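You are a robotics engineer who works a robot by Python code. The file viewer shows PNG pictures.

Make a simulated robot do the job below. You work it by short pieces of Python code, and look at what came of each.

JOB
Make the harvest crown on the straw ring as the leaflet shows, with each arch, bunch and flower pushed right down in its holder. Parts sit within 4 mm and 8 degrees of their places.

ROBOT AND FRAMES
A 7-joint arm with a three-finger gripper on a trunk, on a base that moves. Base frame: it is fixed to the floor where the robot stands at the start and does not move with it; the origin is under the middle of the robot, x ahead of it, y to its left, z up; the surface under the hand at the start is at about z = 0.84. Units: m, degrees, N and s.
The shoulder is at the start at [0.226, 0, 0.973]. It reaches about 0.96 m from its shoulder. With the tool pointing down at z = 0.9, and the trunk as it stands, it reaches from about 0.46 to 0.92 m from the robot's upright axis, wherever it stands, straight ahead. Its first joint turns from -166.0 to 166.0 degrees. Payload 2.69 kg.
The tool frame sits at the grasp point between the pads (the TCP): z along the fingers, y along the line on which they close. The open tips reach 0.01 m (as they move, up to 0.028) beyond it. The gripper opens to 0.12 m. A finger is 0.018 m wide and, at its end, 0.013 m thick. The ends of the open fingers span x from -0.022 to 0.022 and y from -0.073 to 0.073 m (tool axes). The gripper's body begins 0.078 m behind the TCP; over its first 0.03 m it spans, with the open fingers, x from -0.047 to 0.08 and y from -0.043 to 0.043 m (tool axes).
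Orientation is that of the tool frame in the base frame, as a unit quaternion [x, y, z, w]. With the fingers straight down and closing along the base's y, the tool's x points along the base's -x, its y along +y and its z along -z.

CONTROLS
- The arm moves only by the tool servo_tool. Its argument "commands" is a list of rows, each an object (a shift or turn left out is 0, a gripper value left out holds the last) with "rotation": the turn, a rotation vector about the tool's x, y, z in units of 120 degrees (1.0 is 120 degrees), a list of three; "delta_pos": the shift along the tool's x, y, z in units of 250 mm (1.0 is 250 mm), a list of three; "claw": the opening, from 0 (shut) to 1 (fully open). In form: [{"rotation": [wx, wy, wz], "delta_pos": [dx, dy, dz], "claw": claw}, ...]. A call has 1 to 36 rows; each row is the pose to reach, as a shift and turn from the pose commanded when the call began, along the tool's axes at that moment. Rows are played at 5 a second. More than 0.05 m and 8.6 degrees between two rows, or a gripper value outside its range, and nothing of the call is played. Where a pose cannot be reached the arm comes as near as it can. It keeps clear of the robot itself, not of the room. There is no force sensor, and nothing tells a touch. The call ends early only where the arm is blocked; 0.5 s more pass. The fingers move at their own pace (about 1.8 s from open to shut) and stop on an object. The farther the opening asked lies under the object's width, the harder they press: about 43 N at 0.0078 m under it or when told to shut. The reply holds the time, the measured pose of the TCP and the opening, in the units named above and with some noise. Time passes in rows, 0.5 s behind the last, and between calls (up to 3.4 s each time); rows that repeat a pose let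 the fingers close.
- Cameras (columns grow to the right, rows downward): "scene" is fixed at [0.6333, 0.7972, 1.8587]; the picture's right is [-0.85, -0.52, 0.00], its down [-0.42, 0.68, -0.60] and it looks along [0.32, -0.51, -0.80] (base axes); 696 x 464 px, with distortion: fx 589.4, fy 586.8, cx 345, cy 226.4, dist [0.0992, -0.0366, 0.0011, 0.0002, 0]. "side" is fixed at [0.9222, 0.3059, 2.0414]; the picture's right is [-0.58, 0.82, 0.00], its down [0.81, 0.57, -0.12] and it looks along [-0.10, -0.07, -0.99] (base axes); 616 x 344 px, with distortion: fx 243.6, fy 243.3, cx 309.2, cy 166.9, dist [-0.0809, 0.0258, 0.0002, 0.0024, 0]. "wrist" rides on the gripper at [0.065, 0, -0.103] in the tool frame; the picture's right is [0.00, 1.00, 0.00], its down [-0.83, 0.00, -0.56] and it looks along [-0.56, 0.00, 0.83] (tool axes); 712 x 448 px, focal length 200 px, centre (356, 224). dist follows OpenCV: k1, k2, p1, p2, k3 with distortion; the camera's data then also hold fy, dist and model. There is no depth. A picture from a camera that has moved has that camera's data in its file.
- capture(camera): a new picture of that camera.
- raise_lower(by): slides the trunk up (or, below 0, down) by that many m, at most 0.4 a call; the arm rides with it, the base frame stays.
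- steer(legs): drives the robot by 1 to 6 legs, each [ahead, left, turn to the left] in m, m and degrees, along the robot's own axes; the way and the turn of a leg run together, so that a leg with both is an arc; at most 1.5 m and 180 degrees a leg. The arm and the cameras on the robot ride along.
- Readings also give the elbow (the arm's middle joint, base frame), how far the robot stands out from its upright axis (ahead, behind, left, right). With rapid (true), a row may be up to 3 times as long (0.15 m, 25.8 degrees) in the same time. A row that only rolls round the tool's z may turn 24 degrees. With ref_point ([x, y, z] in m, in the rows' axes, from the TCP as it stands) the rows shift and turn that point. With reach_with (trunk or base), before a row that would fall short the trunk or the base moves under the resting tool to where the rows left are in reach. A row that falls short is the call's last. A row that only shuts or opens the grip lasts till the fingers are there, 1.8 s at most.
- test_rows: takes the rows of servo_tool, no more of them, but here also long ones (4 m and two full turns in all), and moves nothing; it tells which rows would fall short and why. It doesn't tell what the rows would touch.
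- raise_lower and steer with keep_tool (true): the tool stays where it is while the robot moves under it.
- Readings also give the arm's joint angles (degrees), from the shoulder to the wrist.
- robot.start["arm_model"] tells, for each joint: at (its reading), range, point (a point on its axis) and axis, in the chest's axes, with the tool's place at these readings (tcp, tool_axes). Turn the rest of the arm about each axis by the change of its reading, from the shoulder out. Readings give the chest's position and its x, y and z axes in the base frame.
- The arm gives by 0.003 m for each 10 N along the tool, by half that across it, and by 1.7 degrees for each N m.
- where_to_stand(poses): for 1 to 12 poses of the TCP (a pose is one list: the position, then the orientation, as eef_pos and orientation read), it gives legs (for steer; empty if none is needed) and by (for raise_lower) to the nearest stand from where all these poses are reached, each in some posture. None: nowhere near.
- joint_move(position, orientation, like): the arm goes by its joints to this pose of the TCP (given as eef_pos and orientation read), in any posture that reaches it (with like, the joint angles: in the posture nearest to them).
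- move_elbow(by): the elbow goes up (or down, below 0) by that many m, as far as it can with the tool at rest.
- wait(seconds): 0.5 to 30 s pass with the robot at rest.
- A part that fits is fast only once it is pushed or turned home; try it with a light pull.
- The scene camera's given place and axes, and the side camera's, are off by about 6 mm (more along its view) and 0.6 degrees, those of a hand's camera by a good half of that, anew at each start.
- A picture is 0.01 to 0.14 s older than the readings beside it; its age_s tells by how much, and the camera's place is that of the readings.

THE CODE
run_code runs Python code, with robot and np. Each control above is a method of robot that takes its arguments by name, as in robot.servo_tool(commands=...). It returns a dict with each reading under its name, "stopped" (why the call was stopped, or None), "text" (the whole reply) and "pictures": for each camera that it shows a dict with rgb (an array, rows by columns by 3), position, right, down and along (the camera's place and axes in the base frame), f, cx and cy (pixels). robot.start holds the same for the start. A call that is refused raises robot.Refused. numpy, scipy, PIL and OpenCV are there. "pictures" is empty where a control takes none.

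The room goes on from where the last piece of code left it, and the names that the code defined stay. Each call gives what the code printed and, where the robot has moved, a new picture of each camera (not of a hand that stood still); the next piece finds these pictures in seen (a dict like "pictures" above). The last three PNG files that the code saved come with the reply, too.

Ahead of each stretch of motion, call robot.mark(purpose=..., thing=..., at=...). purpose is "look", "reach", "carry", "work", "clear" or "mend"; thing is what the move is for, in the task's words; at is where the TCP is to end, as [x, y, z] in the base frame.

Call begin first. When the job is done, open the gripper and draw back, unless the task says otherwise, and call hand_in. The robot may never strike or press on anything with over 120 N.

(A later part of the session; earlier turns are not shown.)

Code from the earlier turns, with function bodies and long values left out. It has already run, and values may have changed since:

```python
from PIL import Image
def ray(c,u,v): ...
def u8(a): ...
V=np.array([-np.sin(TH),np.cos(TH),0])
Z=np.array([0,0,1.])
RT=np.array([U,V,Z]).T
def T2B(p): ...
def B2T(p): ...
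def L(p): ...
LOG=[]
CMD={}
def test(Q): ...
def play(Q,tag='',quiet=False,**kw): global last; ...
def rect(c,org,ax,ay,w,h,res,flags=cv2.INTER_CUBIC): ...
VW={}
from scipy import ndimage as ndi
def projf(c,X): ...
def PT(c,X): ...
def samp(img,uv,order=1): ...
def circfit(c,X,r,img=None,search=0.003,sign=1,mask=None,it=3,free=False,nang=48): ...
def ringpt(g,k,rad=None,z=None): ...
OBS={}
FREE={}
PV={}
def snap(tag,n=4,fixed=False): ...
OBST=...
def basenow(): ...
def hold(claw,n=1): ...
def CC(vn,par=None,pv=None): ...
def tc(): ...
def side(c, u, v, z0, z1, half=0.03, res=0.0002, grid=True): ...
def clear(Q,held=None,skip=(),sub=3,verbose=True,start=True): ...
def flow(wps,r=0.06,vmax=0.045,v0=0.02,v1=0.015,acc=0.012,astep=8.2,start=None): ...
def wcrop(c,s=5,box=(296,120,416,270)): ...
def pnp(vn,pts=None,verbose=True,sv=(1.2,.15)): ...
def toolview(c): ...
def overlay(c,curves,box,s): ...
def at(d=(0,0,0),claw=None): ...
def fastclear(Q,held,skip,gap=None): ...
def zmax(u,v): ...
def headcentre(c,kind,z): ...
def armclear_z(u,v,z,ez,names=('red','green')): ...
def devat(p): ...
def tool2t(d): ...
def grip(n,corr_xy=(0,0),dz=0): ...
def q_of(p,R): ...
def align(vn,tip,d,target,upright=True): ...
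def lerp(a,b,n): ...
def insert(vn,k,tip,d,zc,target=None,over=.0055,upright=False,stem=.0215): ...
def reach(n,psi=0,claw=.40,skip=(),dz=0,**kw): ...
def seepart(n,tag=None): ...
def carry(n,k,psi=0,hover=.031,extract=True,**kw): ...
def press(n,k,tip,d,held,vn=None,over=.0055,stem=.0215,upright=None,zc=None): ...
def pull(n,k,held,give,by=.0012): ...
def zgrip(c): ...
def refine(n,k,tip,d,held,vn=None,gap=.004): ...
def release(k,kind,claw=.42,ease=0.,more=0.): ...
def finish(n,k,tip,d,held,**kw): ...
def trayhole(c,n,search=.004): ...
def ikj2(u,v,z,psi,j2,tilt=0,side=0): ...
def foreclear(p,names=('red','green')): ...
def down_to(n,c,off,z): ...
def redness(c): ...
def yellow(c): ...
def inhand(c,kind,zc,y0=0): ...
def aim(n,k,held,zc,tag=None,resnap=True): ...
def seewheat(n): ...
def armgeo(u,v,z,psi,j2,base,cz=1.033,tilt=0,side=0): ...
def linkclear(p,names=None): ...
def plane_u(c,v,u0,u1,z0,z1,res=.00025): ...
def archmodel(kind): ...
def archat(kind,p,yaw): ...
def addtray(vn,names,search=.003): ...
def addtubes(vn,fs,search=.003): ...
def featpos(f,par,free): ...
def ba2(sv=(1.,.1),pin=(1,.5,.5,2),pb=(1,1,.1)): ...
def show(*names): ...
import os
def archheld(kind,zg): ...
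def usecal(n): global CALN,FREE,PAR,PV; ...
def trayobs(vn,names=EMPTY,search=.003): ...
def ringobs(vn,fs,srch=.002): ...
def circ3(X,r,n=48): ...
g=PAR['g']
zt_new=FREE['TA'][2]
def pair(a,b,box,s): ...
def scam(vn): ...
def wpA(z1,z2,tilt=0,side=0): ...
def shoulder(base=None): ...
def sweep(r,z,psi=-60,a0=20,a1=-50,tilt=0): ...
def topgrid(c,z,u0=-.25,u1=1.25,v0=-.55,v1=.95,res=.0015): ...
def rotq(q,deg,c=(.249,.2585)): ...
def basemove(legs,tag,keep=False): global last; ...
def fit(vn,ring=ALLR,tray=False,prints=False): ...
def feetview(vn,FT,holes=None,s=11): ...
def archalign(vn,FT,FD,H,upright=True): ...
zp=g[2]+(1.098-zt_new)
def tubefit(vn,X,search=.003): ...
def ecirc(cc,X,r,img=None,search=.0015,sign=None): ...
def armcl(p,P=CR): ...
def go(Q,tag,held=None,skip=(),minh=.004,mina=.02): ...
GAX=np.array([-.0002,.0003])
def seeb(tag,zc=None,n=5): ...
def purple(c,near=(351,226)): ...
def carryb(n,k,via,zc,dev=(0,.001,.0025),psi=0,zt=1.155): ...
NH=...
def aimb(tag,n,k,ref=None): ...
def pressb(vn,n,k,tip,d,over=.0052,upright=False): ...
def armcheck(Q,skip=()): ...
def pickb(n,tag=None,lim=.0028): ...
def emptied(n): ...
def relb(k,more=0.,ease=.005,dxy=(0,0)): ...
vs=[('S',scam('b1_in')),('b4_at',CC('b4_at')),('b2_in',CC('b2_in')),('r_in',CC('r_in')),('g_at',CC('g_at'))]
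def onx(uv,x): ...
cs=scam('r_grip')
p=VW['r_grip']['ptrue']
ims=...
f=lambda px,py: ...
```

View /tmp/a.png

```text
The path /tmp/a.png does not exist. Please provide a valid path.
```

```python
print(os.getcwd())
Image.fromarray(np.hstack([wcrop(VW[t],6,(300,155,400,260)) for t in('w1_grip','w2_grip','b1_grip')])).save('d.png')
```

```text
/workdir/runs/start0
at 274 s; pictures: d.png
```

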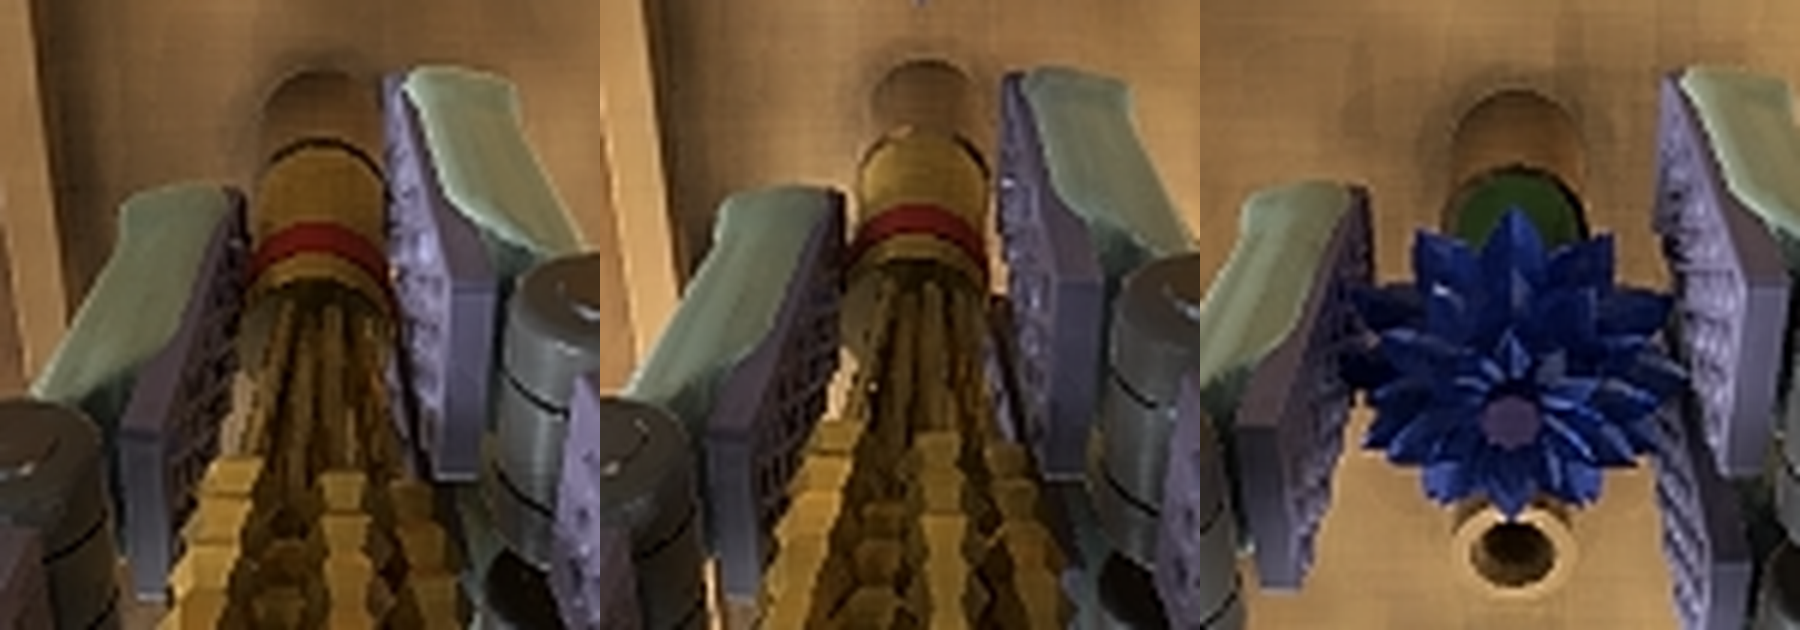

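```python
relb('GL',0,.0052,(.0005,-.0004))
TP=np.array([.6418,.3702,.8497]); HS=.078; PS,TS=-28.,-6.
def sheaf(p): return np.array([[p[0],p[1],p[2]+h,r_] for h,r_ in((.011,.011),(.02,.011),(.03,.011),(.05,.012),(.065,.015),(.08,.018),(.092,.021),(.1,.023))]+[[p[0]+.018*np.cos(a),p[1]+.018*np.sin(a),p[2]+h,.008] for a in np.arange(12)*np.pi/6 for h in(.118,)])
OBST['top']=sheaf(TP)
X=TP+[.002,-.001,HS-.002]; p0=hold(.45)[0]
E=np.array([at((0,0,dz)) for dz in(.02,.043)]); 
Q=np.r_[E,flow([(p0[0],p0[1]+.004,1.162,0,0,0,.46,.012),(0.78,0.27,1.15,-10,-2,0,.55),(X[0],X[1],1.05,PS,TS,0,.68,.05),(X[0],X[1],X[2],PS,TS,0,.68)],start=E[-1],v0=.015,v1=.01)]
o=clear(Q,sub=4); print([(Q[i,:3].round(3).tolist(),round(min(x[0] for x in o[4*i+1:4*i+5])*1000),str(o[4*i+4][1])) for i in range(len(Q))]); armcheck(Q); print(test(Q))
base,cz=basenow()
print(armgeo(*X,PS,107,base,cz=1.035,tilt=TS)[0].round(1))
for z in(1.167,1.193,1.2,1.205): print(z,armgeo(g[0],g[1],z,PS,123,base,cz=1.035,tilt=TS)[0].round(1))
T2=np.array([np.r_[X[:2],1.0,PS,TS,0,.3],np.r_[.70,.30,1.15,PS,TS,0,.3],np.r_[.77,.19,1.2,PS,TS,0,.3],np.r_[g[:2],1.2,PS,TS,0,.3],np.r_[g[:2],1.16,PS,TS,0,.3]])
print(test(np.r_[Q,T2]))
```

```text
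hand 0.007 (top, row 14.0)  rows 14
[([0.849, 0.181, 1.127], 10, 'BGL'), ([0.849, 0.181, 1.15], 10, 'BGL'), ([0.842, 0.193, 1.161], 14, 'BGL'), ([0.823, 0.217, 1.157], 11, 'BGL'), ([0.797, 0.248, 1.151], 10, 'BGL'), ([0.768, 0.277, 1.138], 35, 'BGL'), ([0.738, 0.301, 1.119], 74, 'BGL'), ([0.708, 0.323, 1.097], 105, 'R6'), ([0.678, 0.344, 1.075], 80, 'top'), ([0.653, 0.362, 1.045], 50, 'top'), ([0.644, 0.369, 1.004], 18, 'top'), ([0.644, 0.369, 0.967], 15, 'top'), ([0.644, 0.369, 0.941], 14, 'top'), ([0.644, 0.369, 0.926], 7, 'top')]
arm [101, 113, 121, 127, 133, 136, 137, 136, 135, 138, 134, 107, 81, 66]
every row is in reach
[ 53.  107.  -66.7 145.8 -67.3  89.8 104.1]
1.167 [ 52.4 123.  -72.6  72.3 -65.1 109.2  38. ]
1.193 [ 49.5 123.  -69.8  67.3 -67.7 113.8  36.9]
1.2 [ 48.6 123.  -69.   65.8 -68.6 115.1  36.6]
1.205 [ 47.9 123.  -68.4  64.7 -69.3 116.   36.3]
every row is in reach
at 274 s; pictures: scene, wrist, side
```

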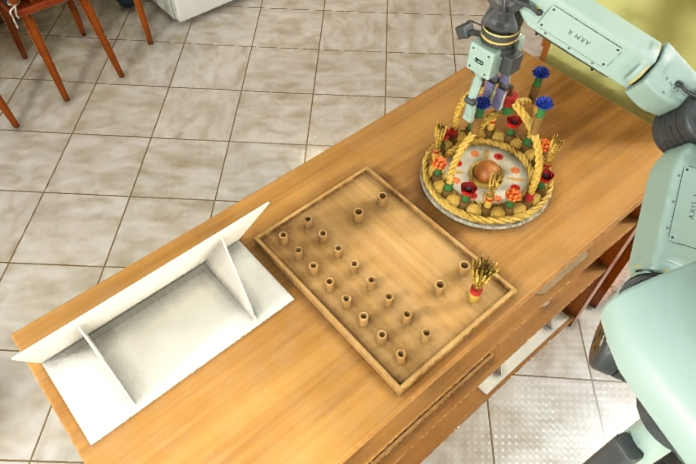

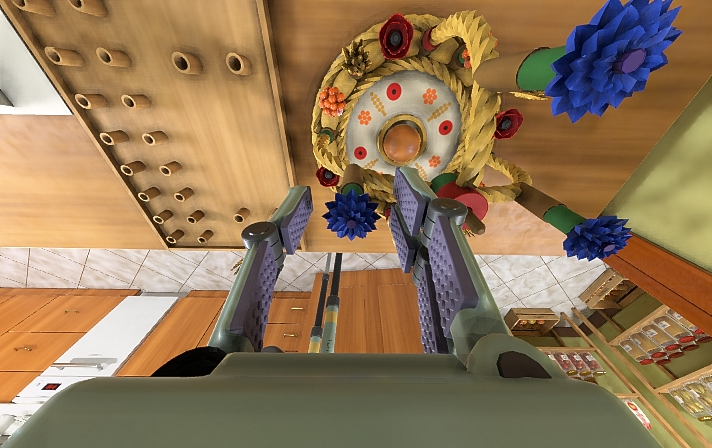

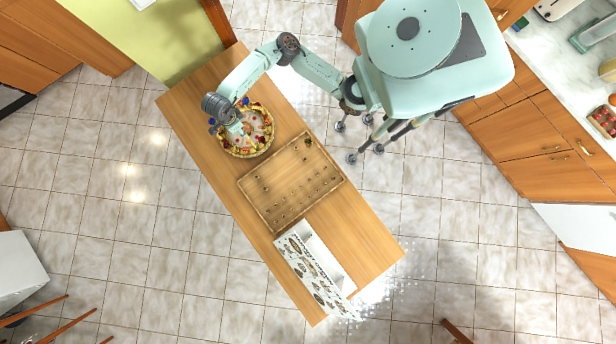

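```python
ex=np.array([np.cos(np.radians(PS)),np.sin(np.radians(PS)),0]); X=TP+.0024*ex+[.002,-.001,HS-.002]
Q=np.r_[E,flow([(p0[0],p0[1]+.004,1.163,0,0,0,.46,.012),(0.78,0.27,1.152,-10,-2,0,.55),(X[0],X[1],1.055,PS,TS,0,.7,.05),(X[0],X[1],X[2],PS,TS,0,.7)],start=E[-1],v0=.015,v1=.008)]
robot.mark(purpose='reach',thing='top sheaf',at=L(T2B(X)))
if go(Q,'t_at',minh=.003):
    c=snap('t_at',8,fixed=True); PV['t_at']=np.zeros(6); cc=CC('t_at')
    Image.fromarray(u8(c['rgb'])).resize((1424,896),Image.LANCZOS).save('b.png')
    cur=[(PT(cc,circ3(TP+[0,0,h],r_)),(0,255,255)) for h,r_ in((0,.011),(.0243,.011),(.0393,.011),(.101,.022),(.125,.026))]
    Image.fromarray(overlay(cc,cur,(256,120,456,360),4.5)).save('a.png')
```

```text
hand 0.007 (top, row 14.0)  rows 14
every row is in reach | arm clearance 0.065 row 13 end q [ 60. 124. -70. 146. -61.  73.  96.]
t_at t 277.8 n 14 uvz [0.6461 0.3706 0.9297] err [0.2 2.5 4. ] ang [-27.8  -6.1   0.1] gap 0.0834 q [53.7, 107.4, -66.0, 145.5, -66.6, 89.9, 103.3] el [0.5  0.04 1.16] cz 1.0347
snap t_at tcp [0.6455 0.3699 0.9277] dev [-0.43  1.78  1.99] [ 0.05 -0.02  0.24]
at 278 s; pictures: scene, wrist, side, b.png, a.png
```

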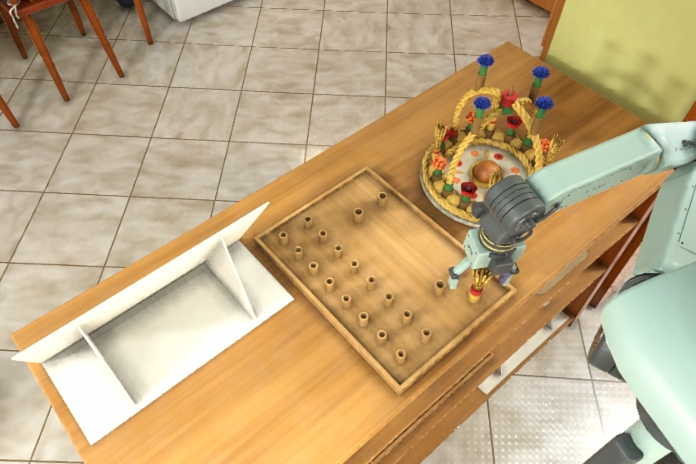

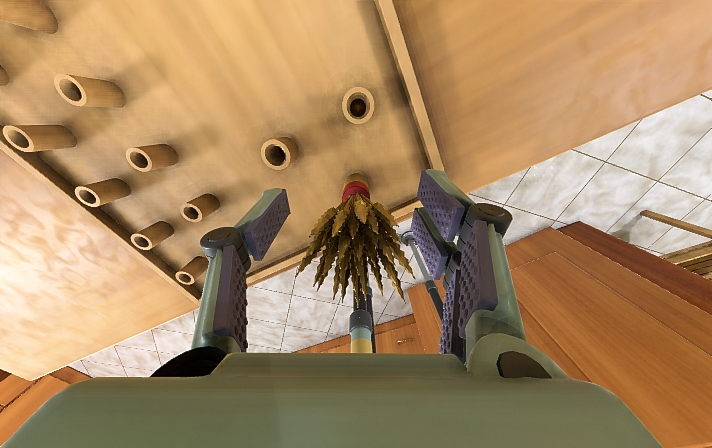

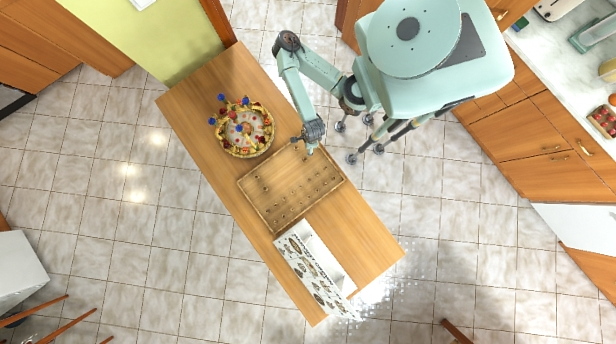

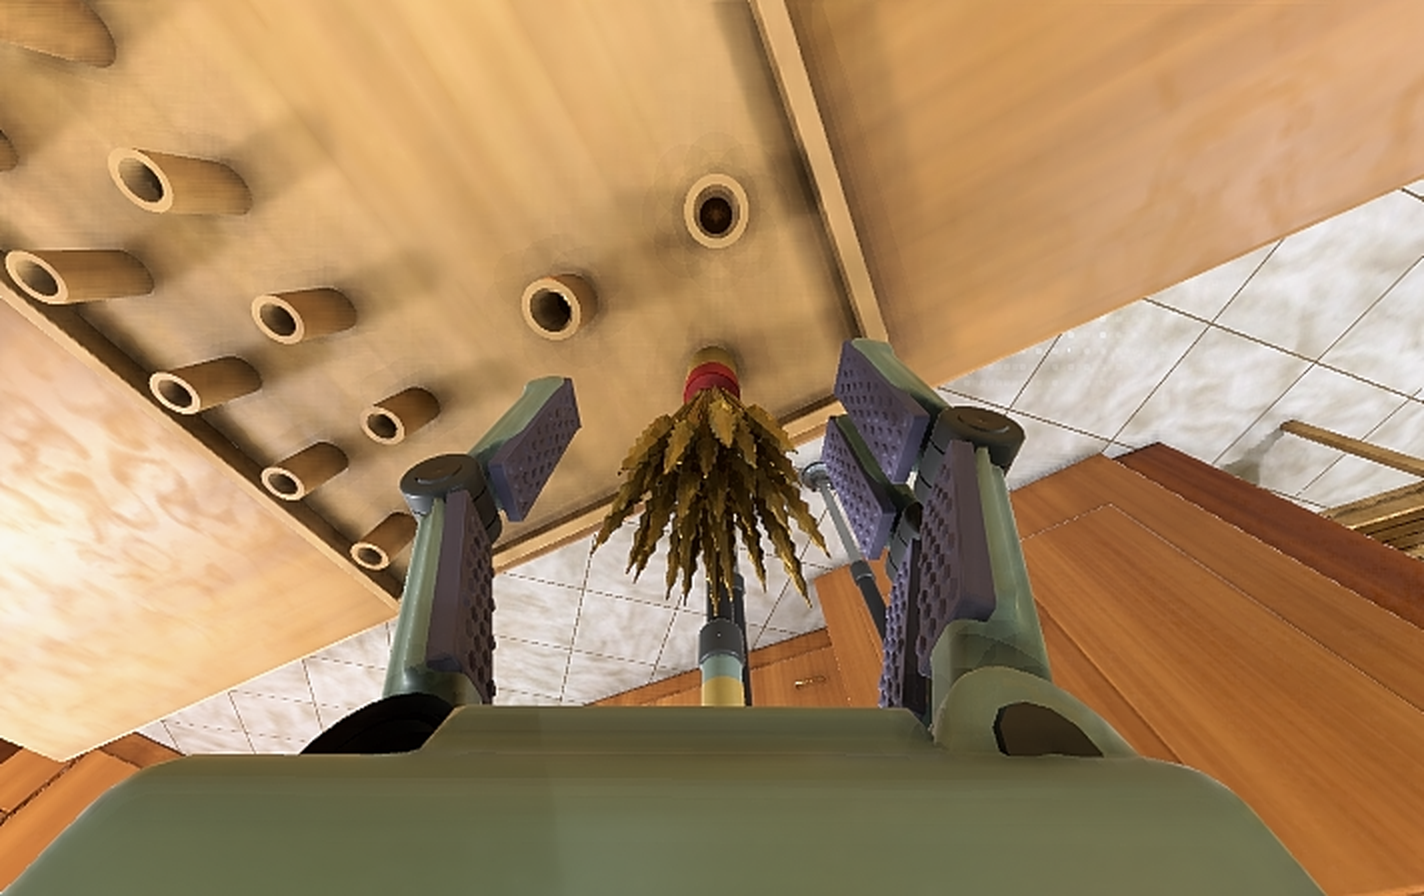

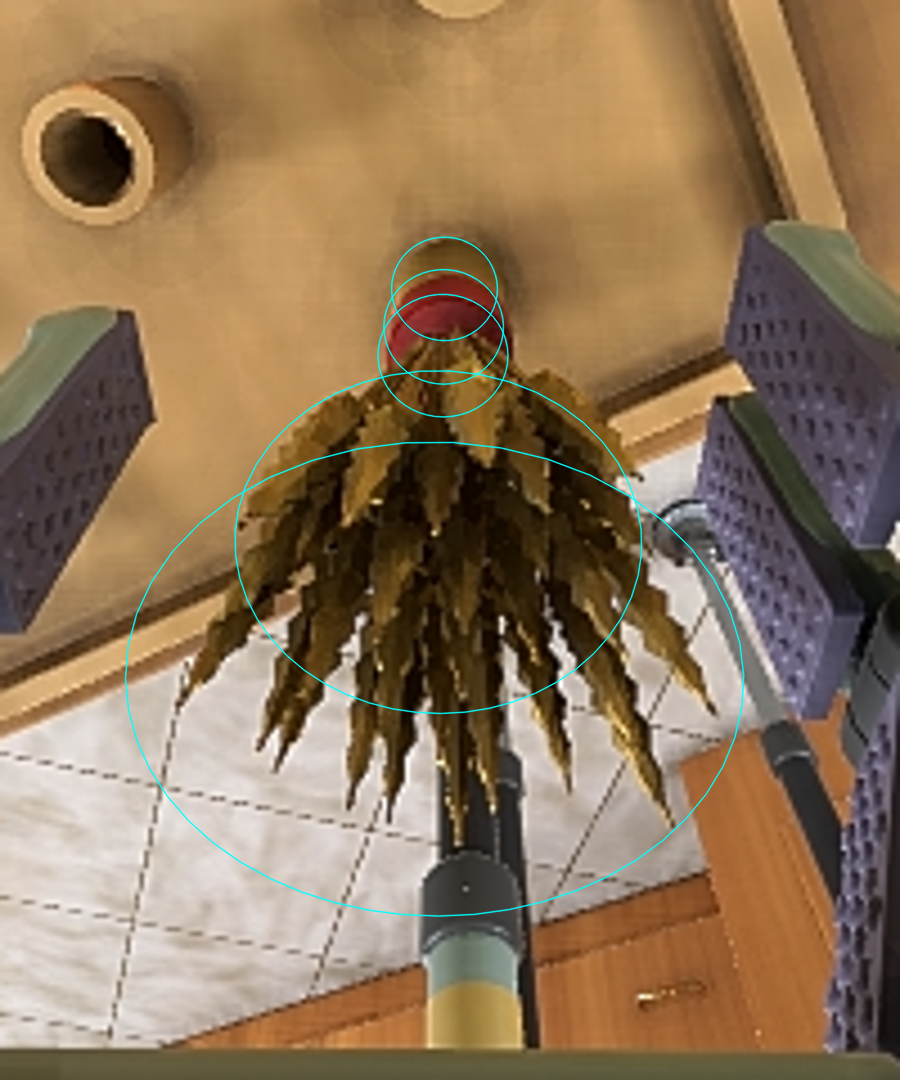

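```python
def bandfit(c,X,d,r=.011,sign=1,img=None,amax=60,search=.003):
    """front arc of a circle about X (tool frame) with axis d; img high inside"""
    t=toolview(c); d=d/np.linalg.norm(d); e1=np.array([1.,0,0]); e1-=d*(d@e1); e1/=np.linalg.norm(e1); e2=np.cross(d,e1); a=np.radians(np.linspace(-amax,amax,31)); A=np.c_[np.cos(a),np.sin(a)]; D_=A[:,:1]*e1+A[:,1:]*e2; X=np.array(X,float)
    for it in range(3):
        s_=search if it==0 else .0012; tt=np.linspace(-s_,s_,61); uv=projf(t,X+D_[:,None]*(r+tt)[None,:,None]); gr=-ndi.gaussian_filter1d(samp(img,uv,3)*sign,3,axis=1,order=1); k=gr[:,3:-3].argmax(1)+3; b=tt[k]; w0=np.clip(gr[np.arange(31),k]/np.percentile(gr.max(1),70),0,1); ww=w0
        for j in range(8): s=np.linalg.lstsq(A*ww[:,None],b*ww,rcond=None)[0]; res=b-A@s; ww=w0/np.sqrt(1+(res/.0002)**2)
        X+=s[0]*e1+s[1]*e2
    return X,np.median(abs(res)),X+r*(np.cos(np.linspace(0,6.29,48))[:,None]*e1+np.sin(np.linspace(0,6.29,48))[:,None]*e2)
c=VW['t_at']; PV['t_at']=np.zeros(6); cc=CC('t_at')
BIG={'tR':np.array([0.8168-.12,0.3397+.0004,zt_new]),'tG':np.array([0.8168-.12,0.4095+.0005,zt_new])}
def traybig(vn):
    for s_ in(.003,.0012):
        for k in [k for k in OBS if k[0]==vn]: del OBS[k]
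        trayobs(vn,search=s_); cc=CC(vn)
        for k,X in BIG.items():
            o=circfit(cc,X,.0075,free=True,search=s_); FREE['x'+k]=X
            if o and abs(o['r']-.0075)<.0006 and o['rms']<.0003: OBS[(vn,'x'+k)]=o['uv']; print(k,((o['X']-X)*1000).round(1),round(o['r']*1000,1),end=' ')
        p,R=pnp(vn)
    return p,R
p,R=traybig('t_at'); dn=np.array([0,0,-1.])@R; B0=(TP+[0,0,.0243]-p)@R
B,e,cv=bandfit(c,B0,dn,img=redness(c),amax=70); print('band bottom',(B*1000).round(2),round(e*1000,2),'world',(p+R@B).round(4),'dir',dn.round(4))
C=B+dn*((-.023-B[2])/dn[2]); print('axis at pad top',(C*1000).round(2))
Image.fromarray(overlay(c,[(projf(tc(),cv),(0,255,255))],(335,165,377,207),18)).save('a.png')
```

```text
t_at 
tR [-1.1 -0.7  0. ] 7.9 tG [-1.1 -0.7  0. ] 7.7 pnp t_at 2 rms 0.01 pv [-1.04 -0.6  -0.13  0.03 -0.01 -0.06] tcp [0.6466 0.3705 0.9275] dev [0.64 2.44 1.8 ] [ 0.07 -0.07  0.29]
t_at 
tR [-0. -0.  0.] 7.9 tG [0. 0. 0.] 7.7 pnp t_at 2 rms 0.01 pv [-1.05 -0.6  -0.11  0.03 -0.02 -0.05] tcp [0.6466 0.3705 0.9275] dev [0.64 2.45 1.79] [ 0.07 -0.07  0.27]
band bottom [-10.04   2.75  52.72] 0.11 world [0.6414 0.3702 0.874 ] dir [-0.105   0.0016  0.9945]
axis at pad top [ -2.05   2.63 -23.  ]
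at 278 s; pictures: a.png
```

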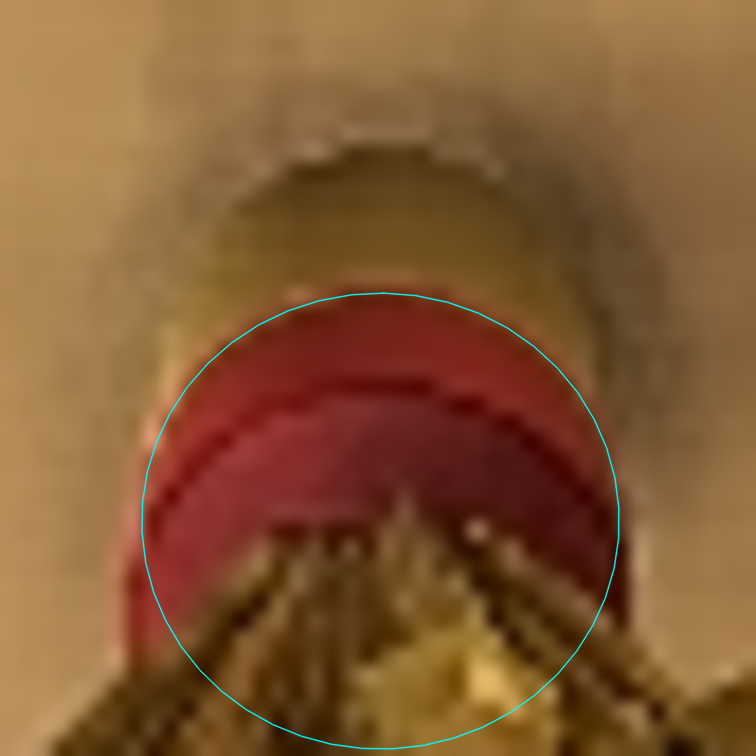

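```python
def seet(tag,fixed=False):
    c=snap(tag,6,fixed=fixed); PV[tag]=np.zeros(6); p,R=traybig(tag); dn=np.array([0,0,-1.])@R; B0=(np.array([.6414,.3702,.874])-p)@R
    B,e,cv=bandfit(c,B0,dn,img=redness(c),amax=70); C=B+dn*((-.023-B[2])/dn[2]); print('band',(B*1000).round(2),round(e*1000,2),'world',(p+R@B).round(4),'axis at pad top',(C*1000).round(2)); return c,B,C,dn
d=tool2t([-.0019,.0023,0]); d[2]=0
play(np.array([at(d,.52)]),'t_at2'); c,B,C,dn=seet('t_at2'); err=C[:2]-GAX
if np.linalg.norm(err)<.002:
    d=tool2t([*err,0]); d[2]=0; rows=[at(d)] if np.linalg.norm(err)>.0008 else []; d=d if rows else np.zeros(3)
    play(np.array(rows+[at(d,.305)]),'t_grip'); c,B,C,dn=seet('t_grip',True)
Image.fromarray(np.hstack([wcrop(VW['t_at2'],4.5,(256,150,456,360)),wcrop(c,4.5,(256,150,456,360))])).save('a.png')
```

```text
t_at2 t 278.6 n 1 uvz [0.6429 0.3689 0.9302] err [-0.3  2.   4.5] ang [-27.8  -6.1   0.1] gap 0.0626 q [54.5, 107.2, -65.5, 146.0, -66.3, 90.0, 103.1] el [0.5  0.04 1.15] cz 1.0347
snap t_at2 tcp [0.6415 0.3676 0.9299] dev [-1.64  0.71  4.18] [0.11 0.04 0.19]
t_at2 
tR [-1.7  0.8  0. ] 7.0 tG [-1.6  0.5  0. ] 7.7 pnp t_at2 2 rms 0.02 pv [-0.07 -1.14 -1.37  0.07  0.02 -0.07] tcp [0.6431 0.3668 0.9305] dev [-0.05 -0.09  4.79] [ 0.09 -0.03  0.26]
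t_at2 
tG [ 0. -0.  0.] 7.8 pnp t_at2 1 rms 0.01 pv [-0.33 -1.29 -0.6   0.06 -0.02  0.02] tcp [0.6431 0.3673 0.9297] dev [-0.11  0.33  4.05] [ 0.09 -0.02  0.16]
band [-8.97 -1.06 55.12] 0.07 world [0.6408 0.3698 0.874 ] axis at pad top [ -0.8   -1.19 -23.  ]
t_grip t 279.9 n 2 uvz [0.6429 0.3685 0.9294] err [-0.4  0.   3.7] ang [-27.8  -6.    0.2] gap 0.0469 q [54.2, 107.2, -65.6, 146.0, -66.3, 89.8, 103.4] el [0.5  0.04 1.16] cz 1.0346
snap t_grip tcp [0.6427 0.3687 0.9281] dev [-0.65  0.19  2.38] [ 0.05 -0.16  0.18]
t_grip  o4(-0.2,-2.4)
tR [ 0.1 -0.4  0. ] 7.2 tG [-0.4 -0.9  0. ] 7.6 pnp t_grip 3 rms 0.14 pv [-0.28  0.59 -0.76 -0.03 -0.13  0.12] tcp [0.6428 0.3693 0.9291] dev [-0.59  0.76  3.36] [ 0.11 -0.16  0.02]
t_grip 
tR [-0.5 -0.7  0. ] 8.0 tG [-0.2  0.   0. ] 7.7 pnp t_grip 2 rms 0.02 pv [-1.19 -0.29  0.6   0.    0.   -0.09] tcp [0.6432 0.3698 0.9274] dev [-0.11  1.25  1.72] [ 0.08 -0.18  0.26]
band [-8.57  1.16 52.8 ] 0.08 world [0.6402 0.3702 0.874 ] axis at pad top [ -0.44   0.96 -23.  ]
at 280 s; pictures: scene, wrist, side, a.png
```

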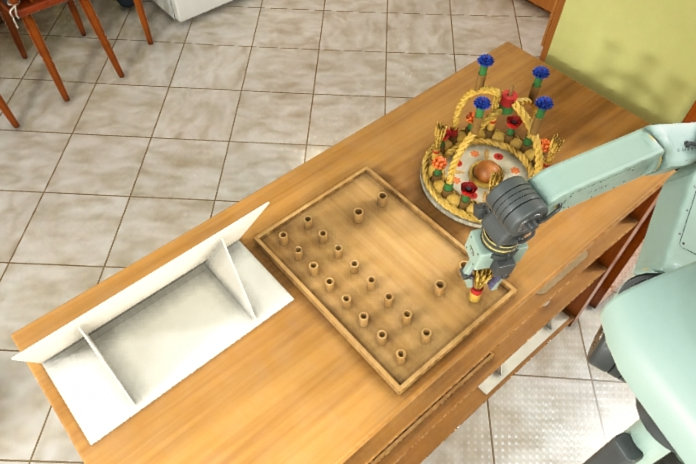

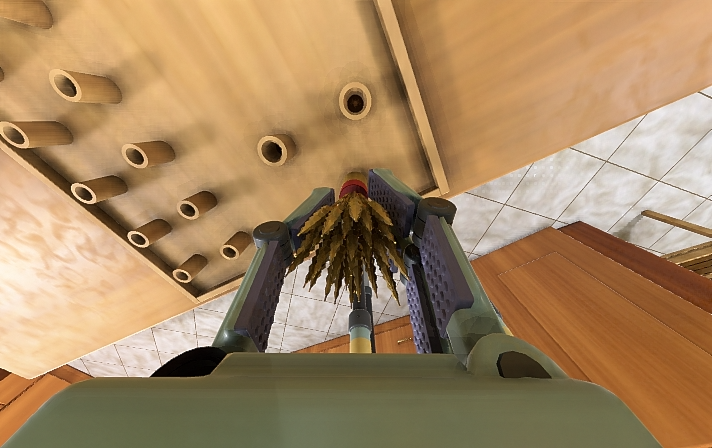

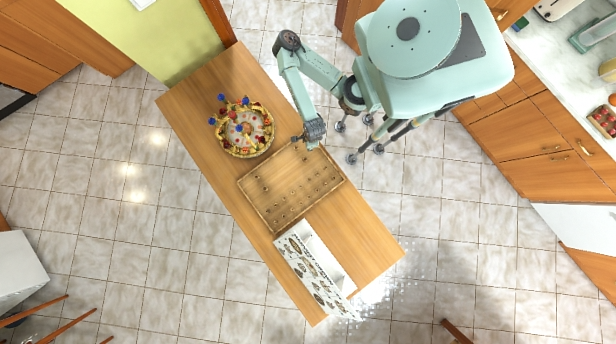

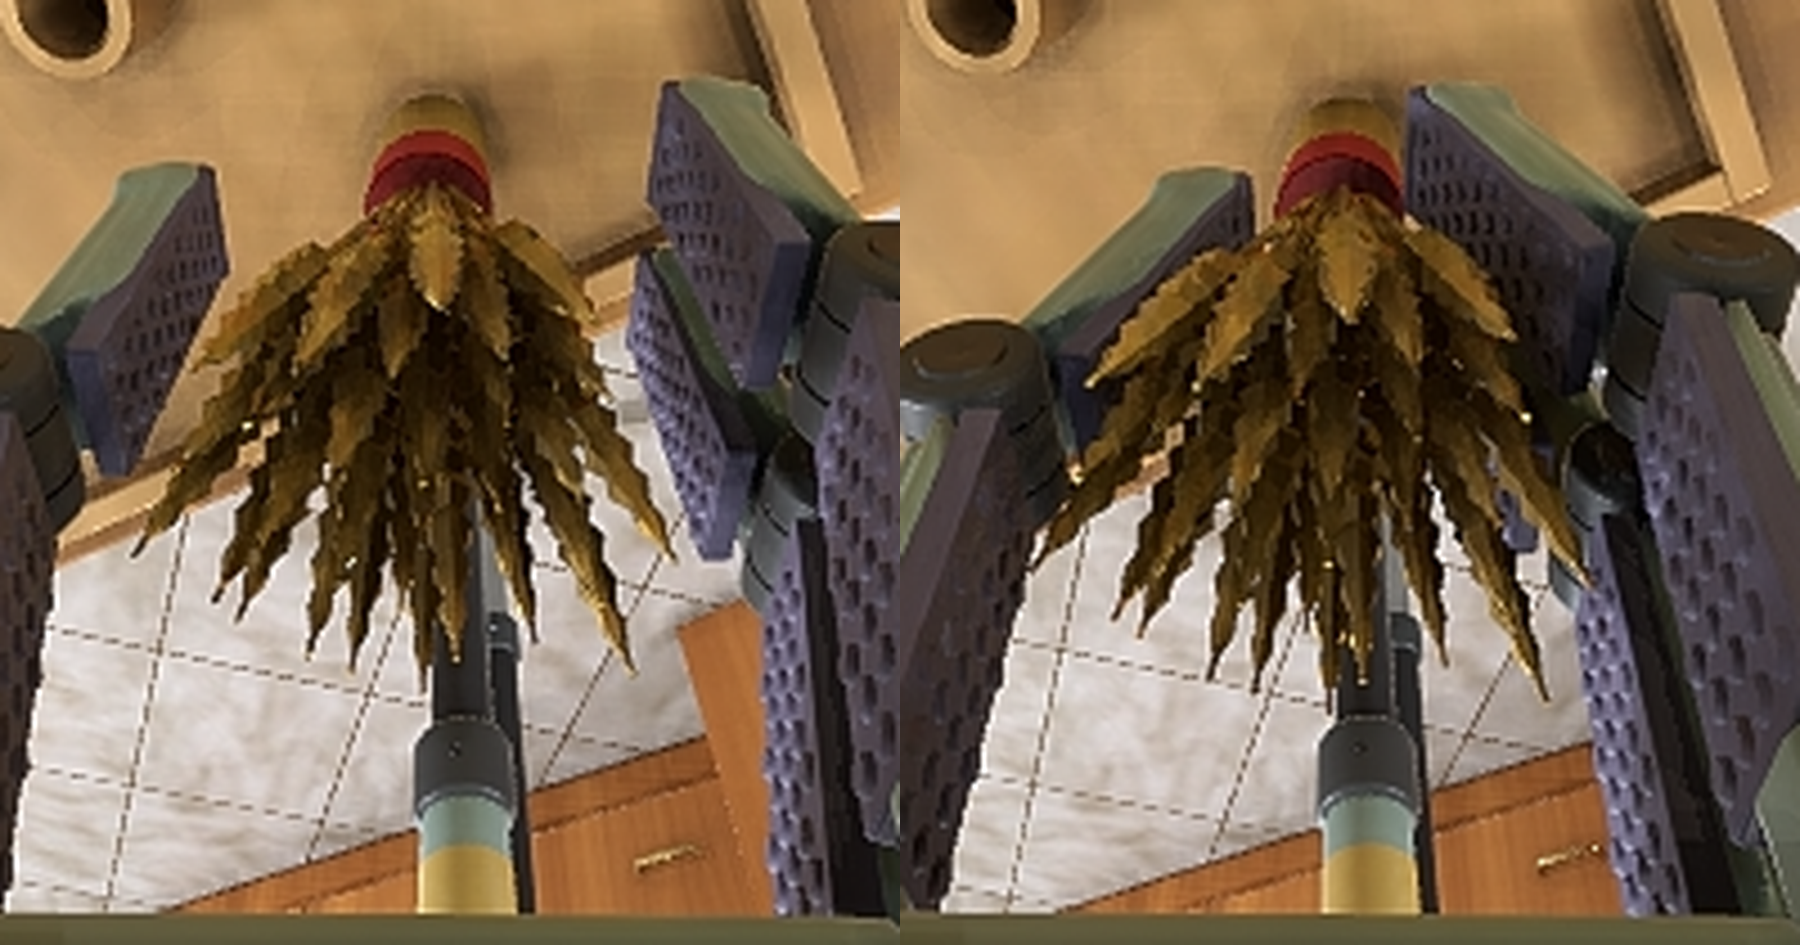

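```python
BT0,DT0=B.copy(),dn.copy(); ZH=g[2]+(1.0762-zt_new); print('red hub top',ZH)
robot.mark(purpose='carry',thing='top sheaf',at=L(T2B(np.r_[g[:2],ZH+HS]+.008*ex)))
Q=np.array([at((0,0,dz)) for dz in(.005,.013,.024,.038,.052)]); print(test(Q))
play(Q,'t_up'); c=snap('t_up',8,fixed=True)
B,e,cv=bandfit(c,BT0,DT0,img=redness(c),amax=70); print('band',(B*1000).round(2),'moved',((B-BT0)*1000).round(2))
Image.fromarray(np.hstack([wcrop(VW['t_grip'],4.5,(256,150,456,360)),wcrop(c,4.5,(256,150,456,360))])).save('a.png')
cs=scam('t_up'); uv=PT(cs,TP+[0,0,.04]); box=(int(uv[0])-30,int(uv[1])-45,int(uv[0])+35,int(uv[1])+30); Image.fromarray(overlay(cs,[],box,11)).save('b.png')
```

```text
red hub top 1.0894990455650628
every row is in reach
t_up t 281.3 n 5 uvz [0.6415 0.3682 0.9811] err [-1.8 -0.3  3.4] ang [-27.8  -6.1   0.1] gap 0.0469 q [54.5, 108.7, -57.4, 141.8, -59.0, 94.8, 101.8] el [0.49 0.04 1.17] cz 1.038
snap t_up tcp [0.641  0.3671 0.9801] dev [-2.34 -1.43  2.44] [0.1  0.01 0.22]
band [-8.54  1.18 52.8 ] moved [0.03 0.01 0.  ]
at 281 s; pictures: scene, wrist, side, a.png, b.png
```

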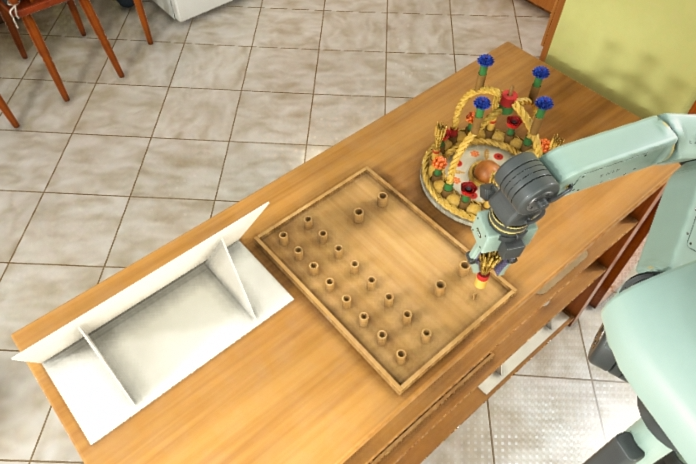

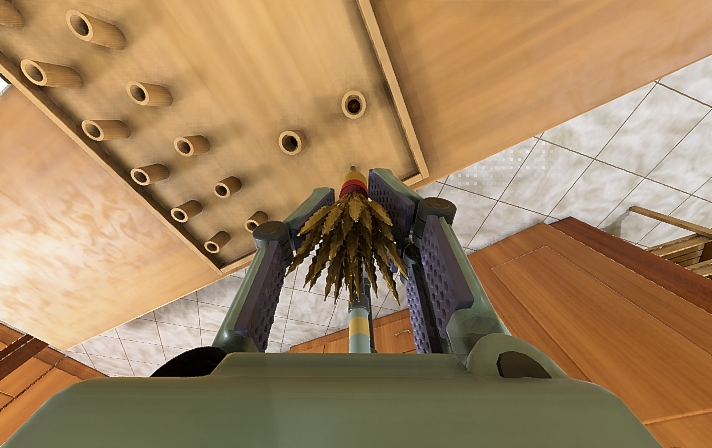

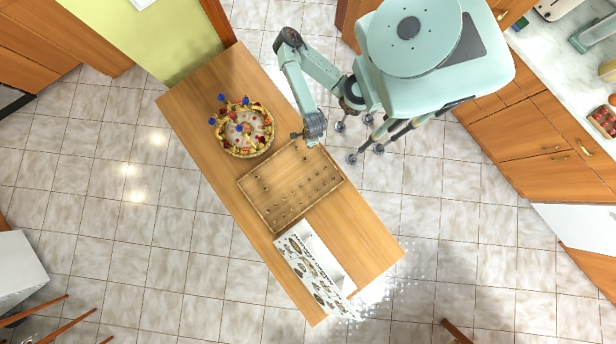

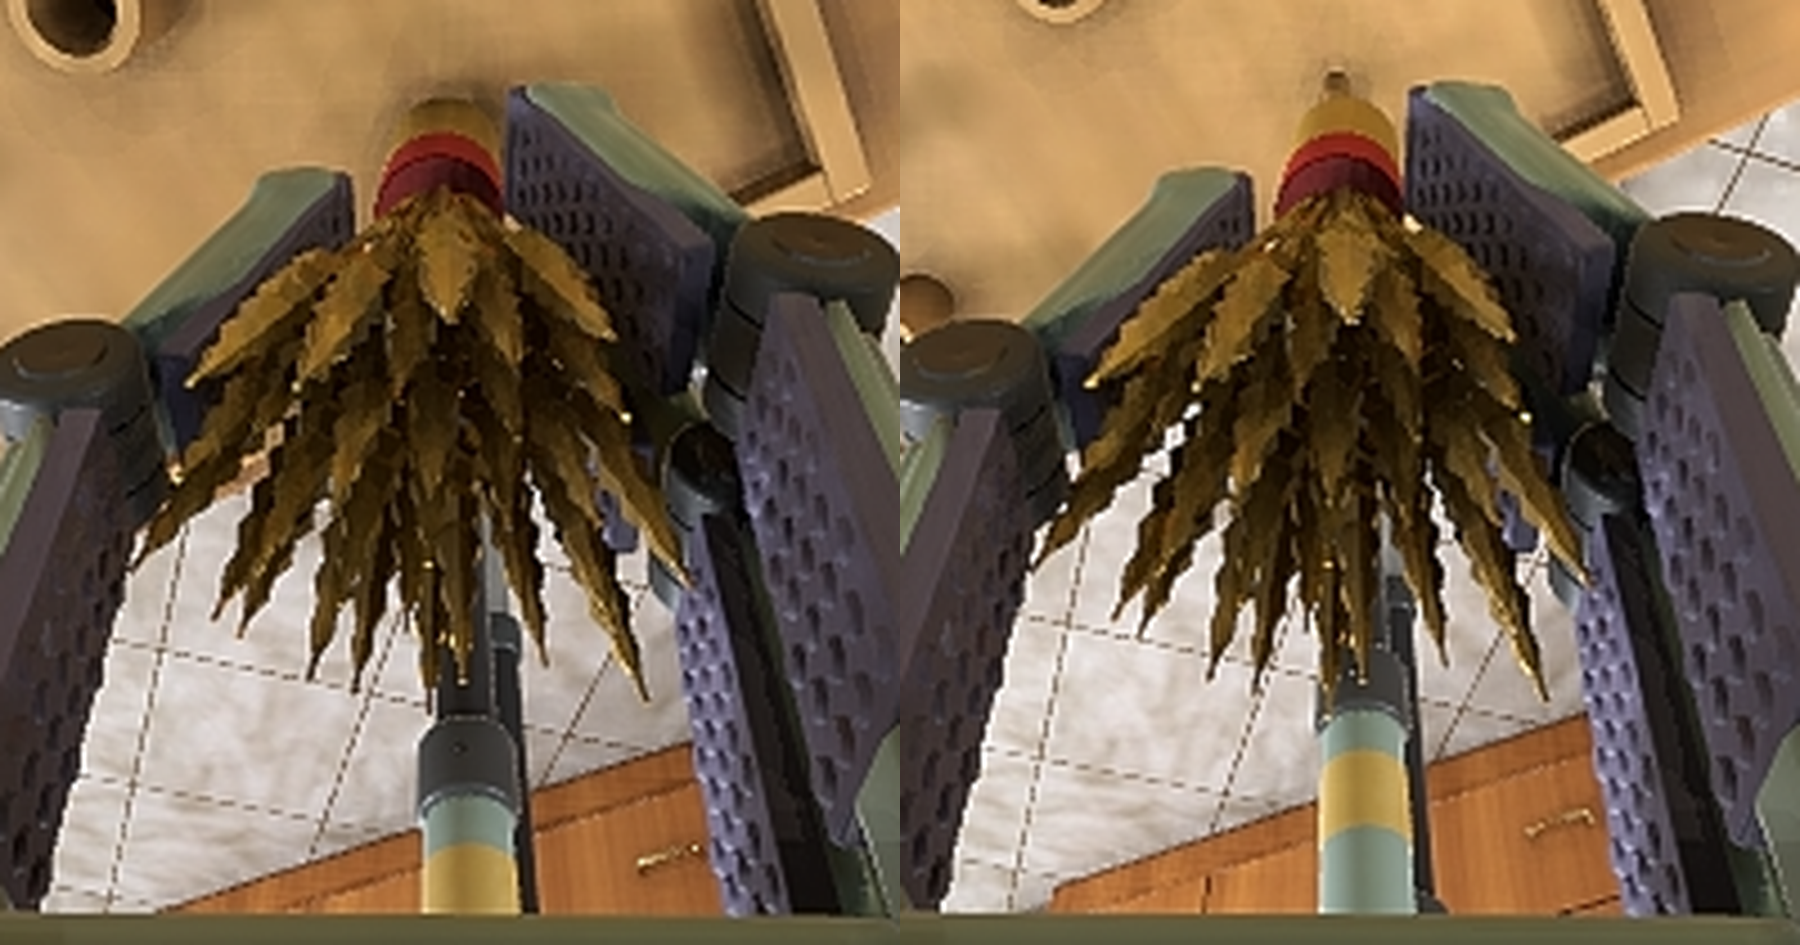

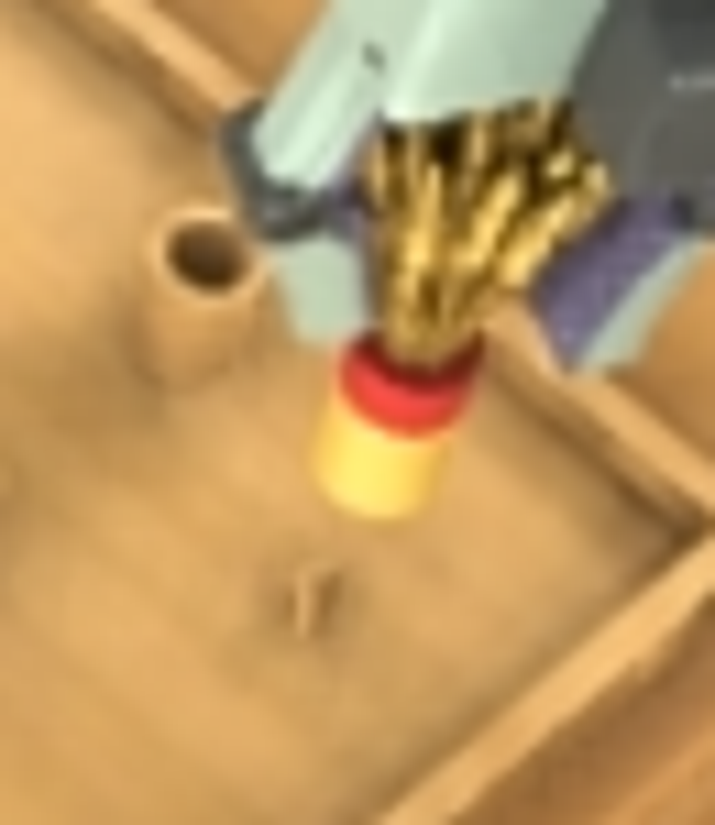

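```python
SB=BT0+DT0*.0243; OBST.pop('top',None); OBST['tpin']=np.array([[.6414,.3702,.86,.004]])
hs=sheaf(np.zeros(3)); e1=np.cross([0,1.,0],DT0); HT=np.c_[SB+hs[:,:1]*e1+hs[:,1:2]*np.array([0,-1.,0])-hs[:,2:3]*DT0,hs[:,3]]
PIN=np.array([g[0]+.0005,g[1]+.0002,zp]); Rw=RT.T@CMD['R']; Xh=PIN+[0,0,.005]-Rw@SB-[-.001,.001,.002]; print(Xh)
p0=hold(CMD['claw'])[0]
Q=flow([(0.665,0.335,1.10,PS,TS,0),(0.745,0.222,1.193,PS,TS,0,None,.05),(Xh[0],Xh[1],1.1965,PS,TS,0,None,.008),(*Xh,PS,TS,0)],v1=.008)
o=clear(Q,held=(HT,.047),sub=4); print([(Q[i,:3].round(3).tolist(),round(min(x[0] for x in o[4*i+1:4*i+5])*1000),round(min(x[2] for x in o[4*i+1:4*i+5])*1000),str(o[4*i+4][3])) for i in range(len(Q))]); print(test(Q))
base,cz=basenow(); print([armgeo(*q_[:4],122,base,cz=1.035,tilt=TS)[0][5].round(1) for q_ in Q])
```

```text
[0.8442 0.1032 1.192 ]
hand 0.031 (BRN, row 9.5) part 0.002 (green, row 12.0) rows 12
[([0.648, 0.362, 1.002], 95, 42, 'tpin'), ([0.654, 0.352, 1.037], 120, 70, 'tpin'), ([0.663, 0.338, 1.077], 138, 108, 'tpin'), ([0.679, 0.316, 1.112], 135, 135, 'R6'), ([0.699, 0.288, 1.139], 128, 118, 'R6'), ([0.72, 0.258, 1.164], 92, 110, 'R6'), ([0.743, 0.226, 1.184], 63, 89, 'BRN'), ([0.769, 0.193, 1.193], 43, 54, 'BRN'), ([0.797, 0.159, 1.195], 33, 29, 'BRN'), ([0.821, 0.131, 1.196], 31, 26, 'green'), ([0.837, 0.112, 1.196], 36, 9, 'green'), ([0.844, 0.103, 1.192], 48, 2, 'green')]
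every row is in reach
[np.float64(85.2), np.float64(90.0), np.float64(95.9), np.float64(101.0), np.float64(105.2), np.float64(109.2), np.float64(112.7), np.float64(114.4), np.float64(114.8), np.float64(115.1), np.float64(115.4), np.float64(114.7)]
at 281 s; pictures: scene, wrist, side
```

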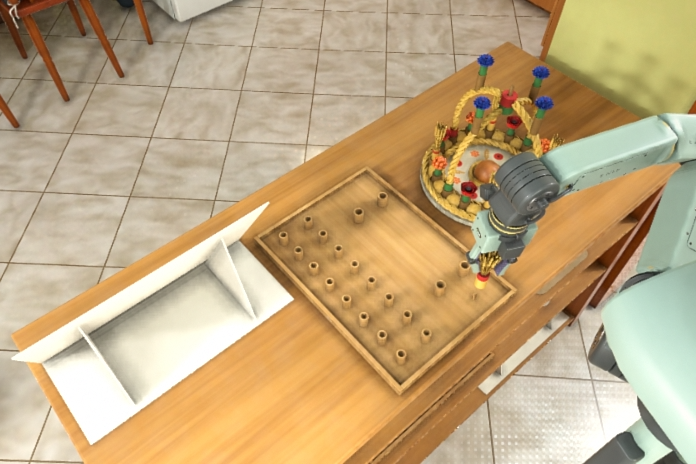

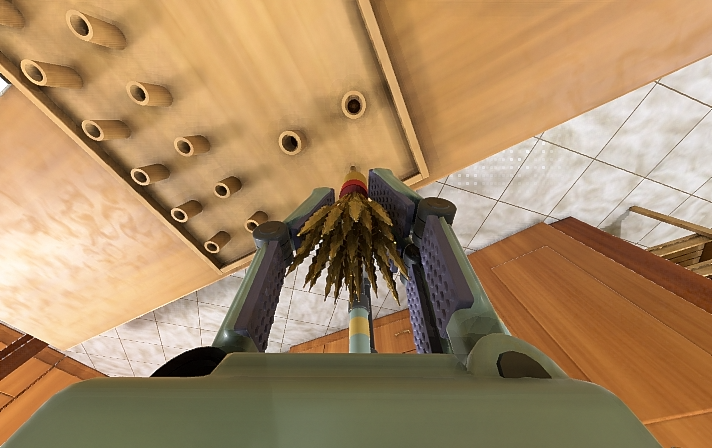

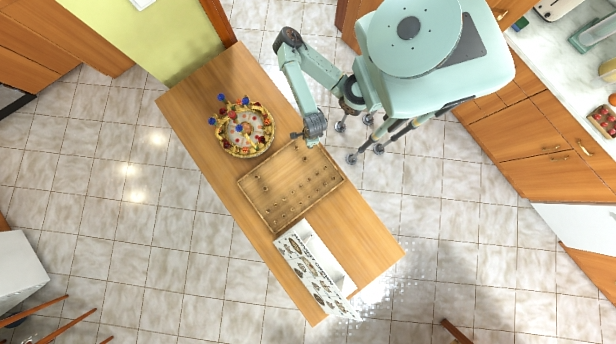

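```python
Q=flow([(0.665,0.335,1.10,PS,TS,0),(0.745,0.222,1.196,PS,TS-1.5,0,None,.05),(Xh[0]-.001,Xh[1]+.0005,1.199,PS,TS-1.2,0,None,.008),(*Xh,PS,TS,0)],v1=.007)
if go(Q,'t_over',held=(HT,.047)):
    c=snap('t_over',10,fixed=True); p,R=fit('t_over',ring=NH)
    def aimt(tag):
        c=VW[tag]; p=c['ptrue']; R=RT.T@c['Rtrue']; B,e,cv=bandfit(c,BT0,DT0,img=redness(c),amax=70); sb=SB+(B-BT0)*1.3; t=tc()
        hb=(np.r_[PIN[:2],ZH]-p)@R; dn=np.array([0,0,-1.])@R; Hb,eh,hv=bandfit(c,hb,dn,r=.0148,img=redness(c),amax=50,search=.002)
        print('band moved',((B-BT0)*1000).round(2),'sleeve end - pin top',((p+R@sb-PIN)*1000).round(2),'lean',np.degrees((R@DT0)[:2]).round(2))
        cc=CC(tag); cur=[(PT(cc,circ3(np.r_[PIN[:2],ZH],.0149)),(0,255,255)),(PT(cc,circ3(np.r_[PIN[:2],ZH-.022],.0149)),(0,160,255)),(PT(cc,circ3(p+R@sb,.011)),(255,0,255))]
        box=(330,148,376,200); im=np.hstack([overlay(c,[],box,13),overlay(c,cur,box,13)])
        cs=scam(tag); uv=PT(cs,PIN); box=(int(uv[0])-22,int(uv[1])-24,int(uv[0])+24,int(uv[1])+28)
        cur=[(PT(cs,circ3(np.r_[PIN[:2],ZH],.0149)),(0,255,255)),(PT(cs,circ3(PIN-[0,0,.004],.004)),(0,255,255)),(PT(cs,circ3(p+R@sb,.011)),(255,0,255)),(PT(cs,circ3(p+R@B,.011)),(255,255,0))]
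        Image.fromarray(im).save('a.png'); Image.fromarray(np.hstack([overlay(cs,[],box,13),overlay(cs,cur,box,13)])).save('b.png'); return sb
    sb=aimt('t_over')
```

```text
hand 0.033 (BRN, row 9.2) part 0.002 (green, row 12.0) rows 12
every row is in reach | arm clearance 0.161 row 0 end q [ 48. 121. -68.  67. -70. 115.  37.]
t_over t 284.0 n 12 uvz [0.8453 0.1065 1.1971] err [1.1 3.3 5.1] ang [-27.8  -6.   -0.1] gap 0.0436 q [48.1, 122.1, -68.7, 65.7, -69.9, 115.3, 36.7] el [0.52 0.09 1.24] cz 1.0368
snap t_over tcp [0.8445 0.1063 1.1964] dev [0.29 3.11 4.35] [-0.11  0.14  0.1 ]
t_over  Xr1 r5(-0.6,0.3) Xr9 r13(-1.3,0.6) o3(-1.3,0.5) Xo7 Xo11 o15(-1.4,0.6)
t_over  Xr1 r5(0.5,-0.2) Xr9 r13(-0.0,-0.0) o3(-0.2,0.2) Xo7 Xo11 o15(-0.1,0.0)
pnp t_over 4 rms 0.10 pv [-0.   -0.34 -1.16  0.07  0.02 -0.06] tcp [0.8453 0.1059 1.1972] dev [1.12 2.63 5.16] [-0.14  0.07  0.17]
band moved [ 0.51 -2.48  0.06] sleeve end - pin top [4.12 3.97 8.14] lean [-0.25 -0.21]
at 284 s; pictures: scene, wrist, side, a.png, b.png
```

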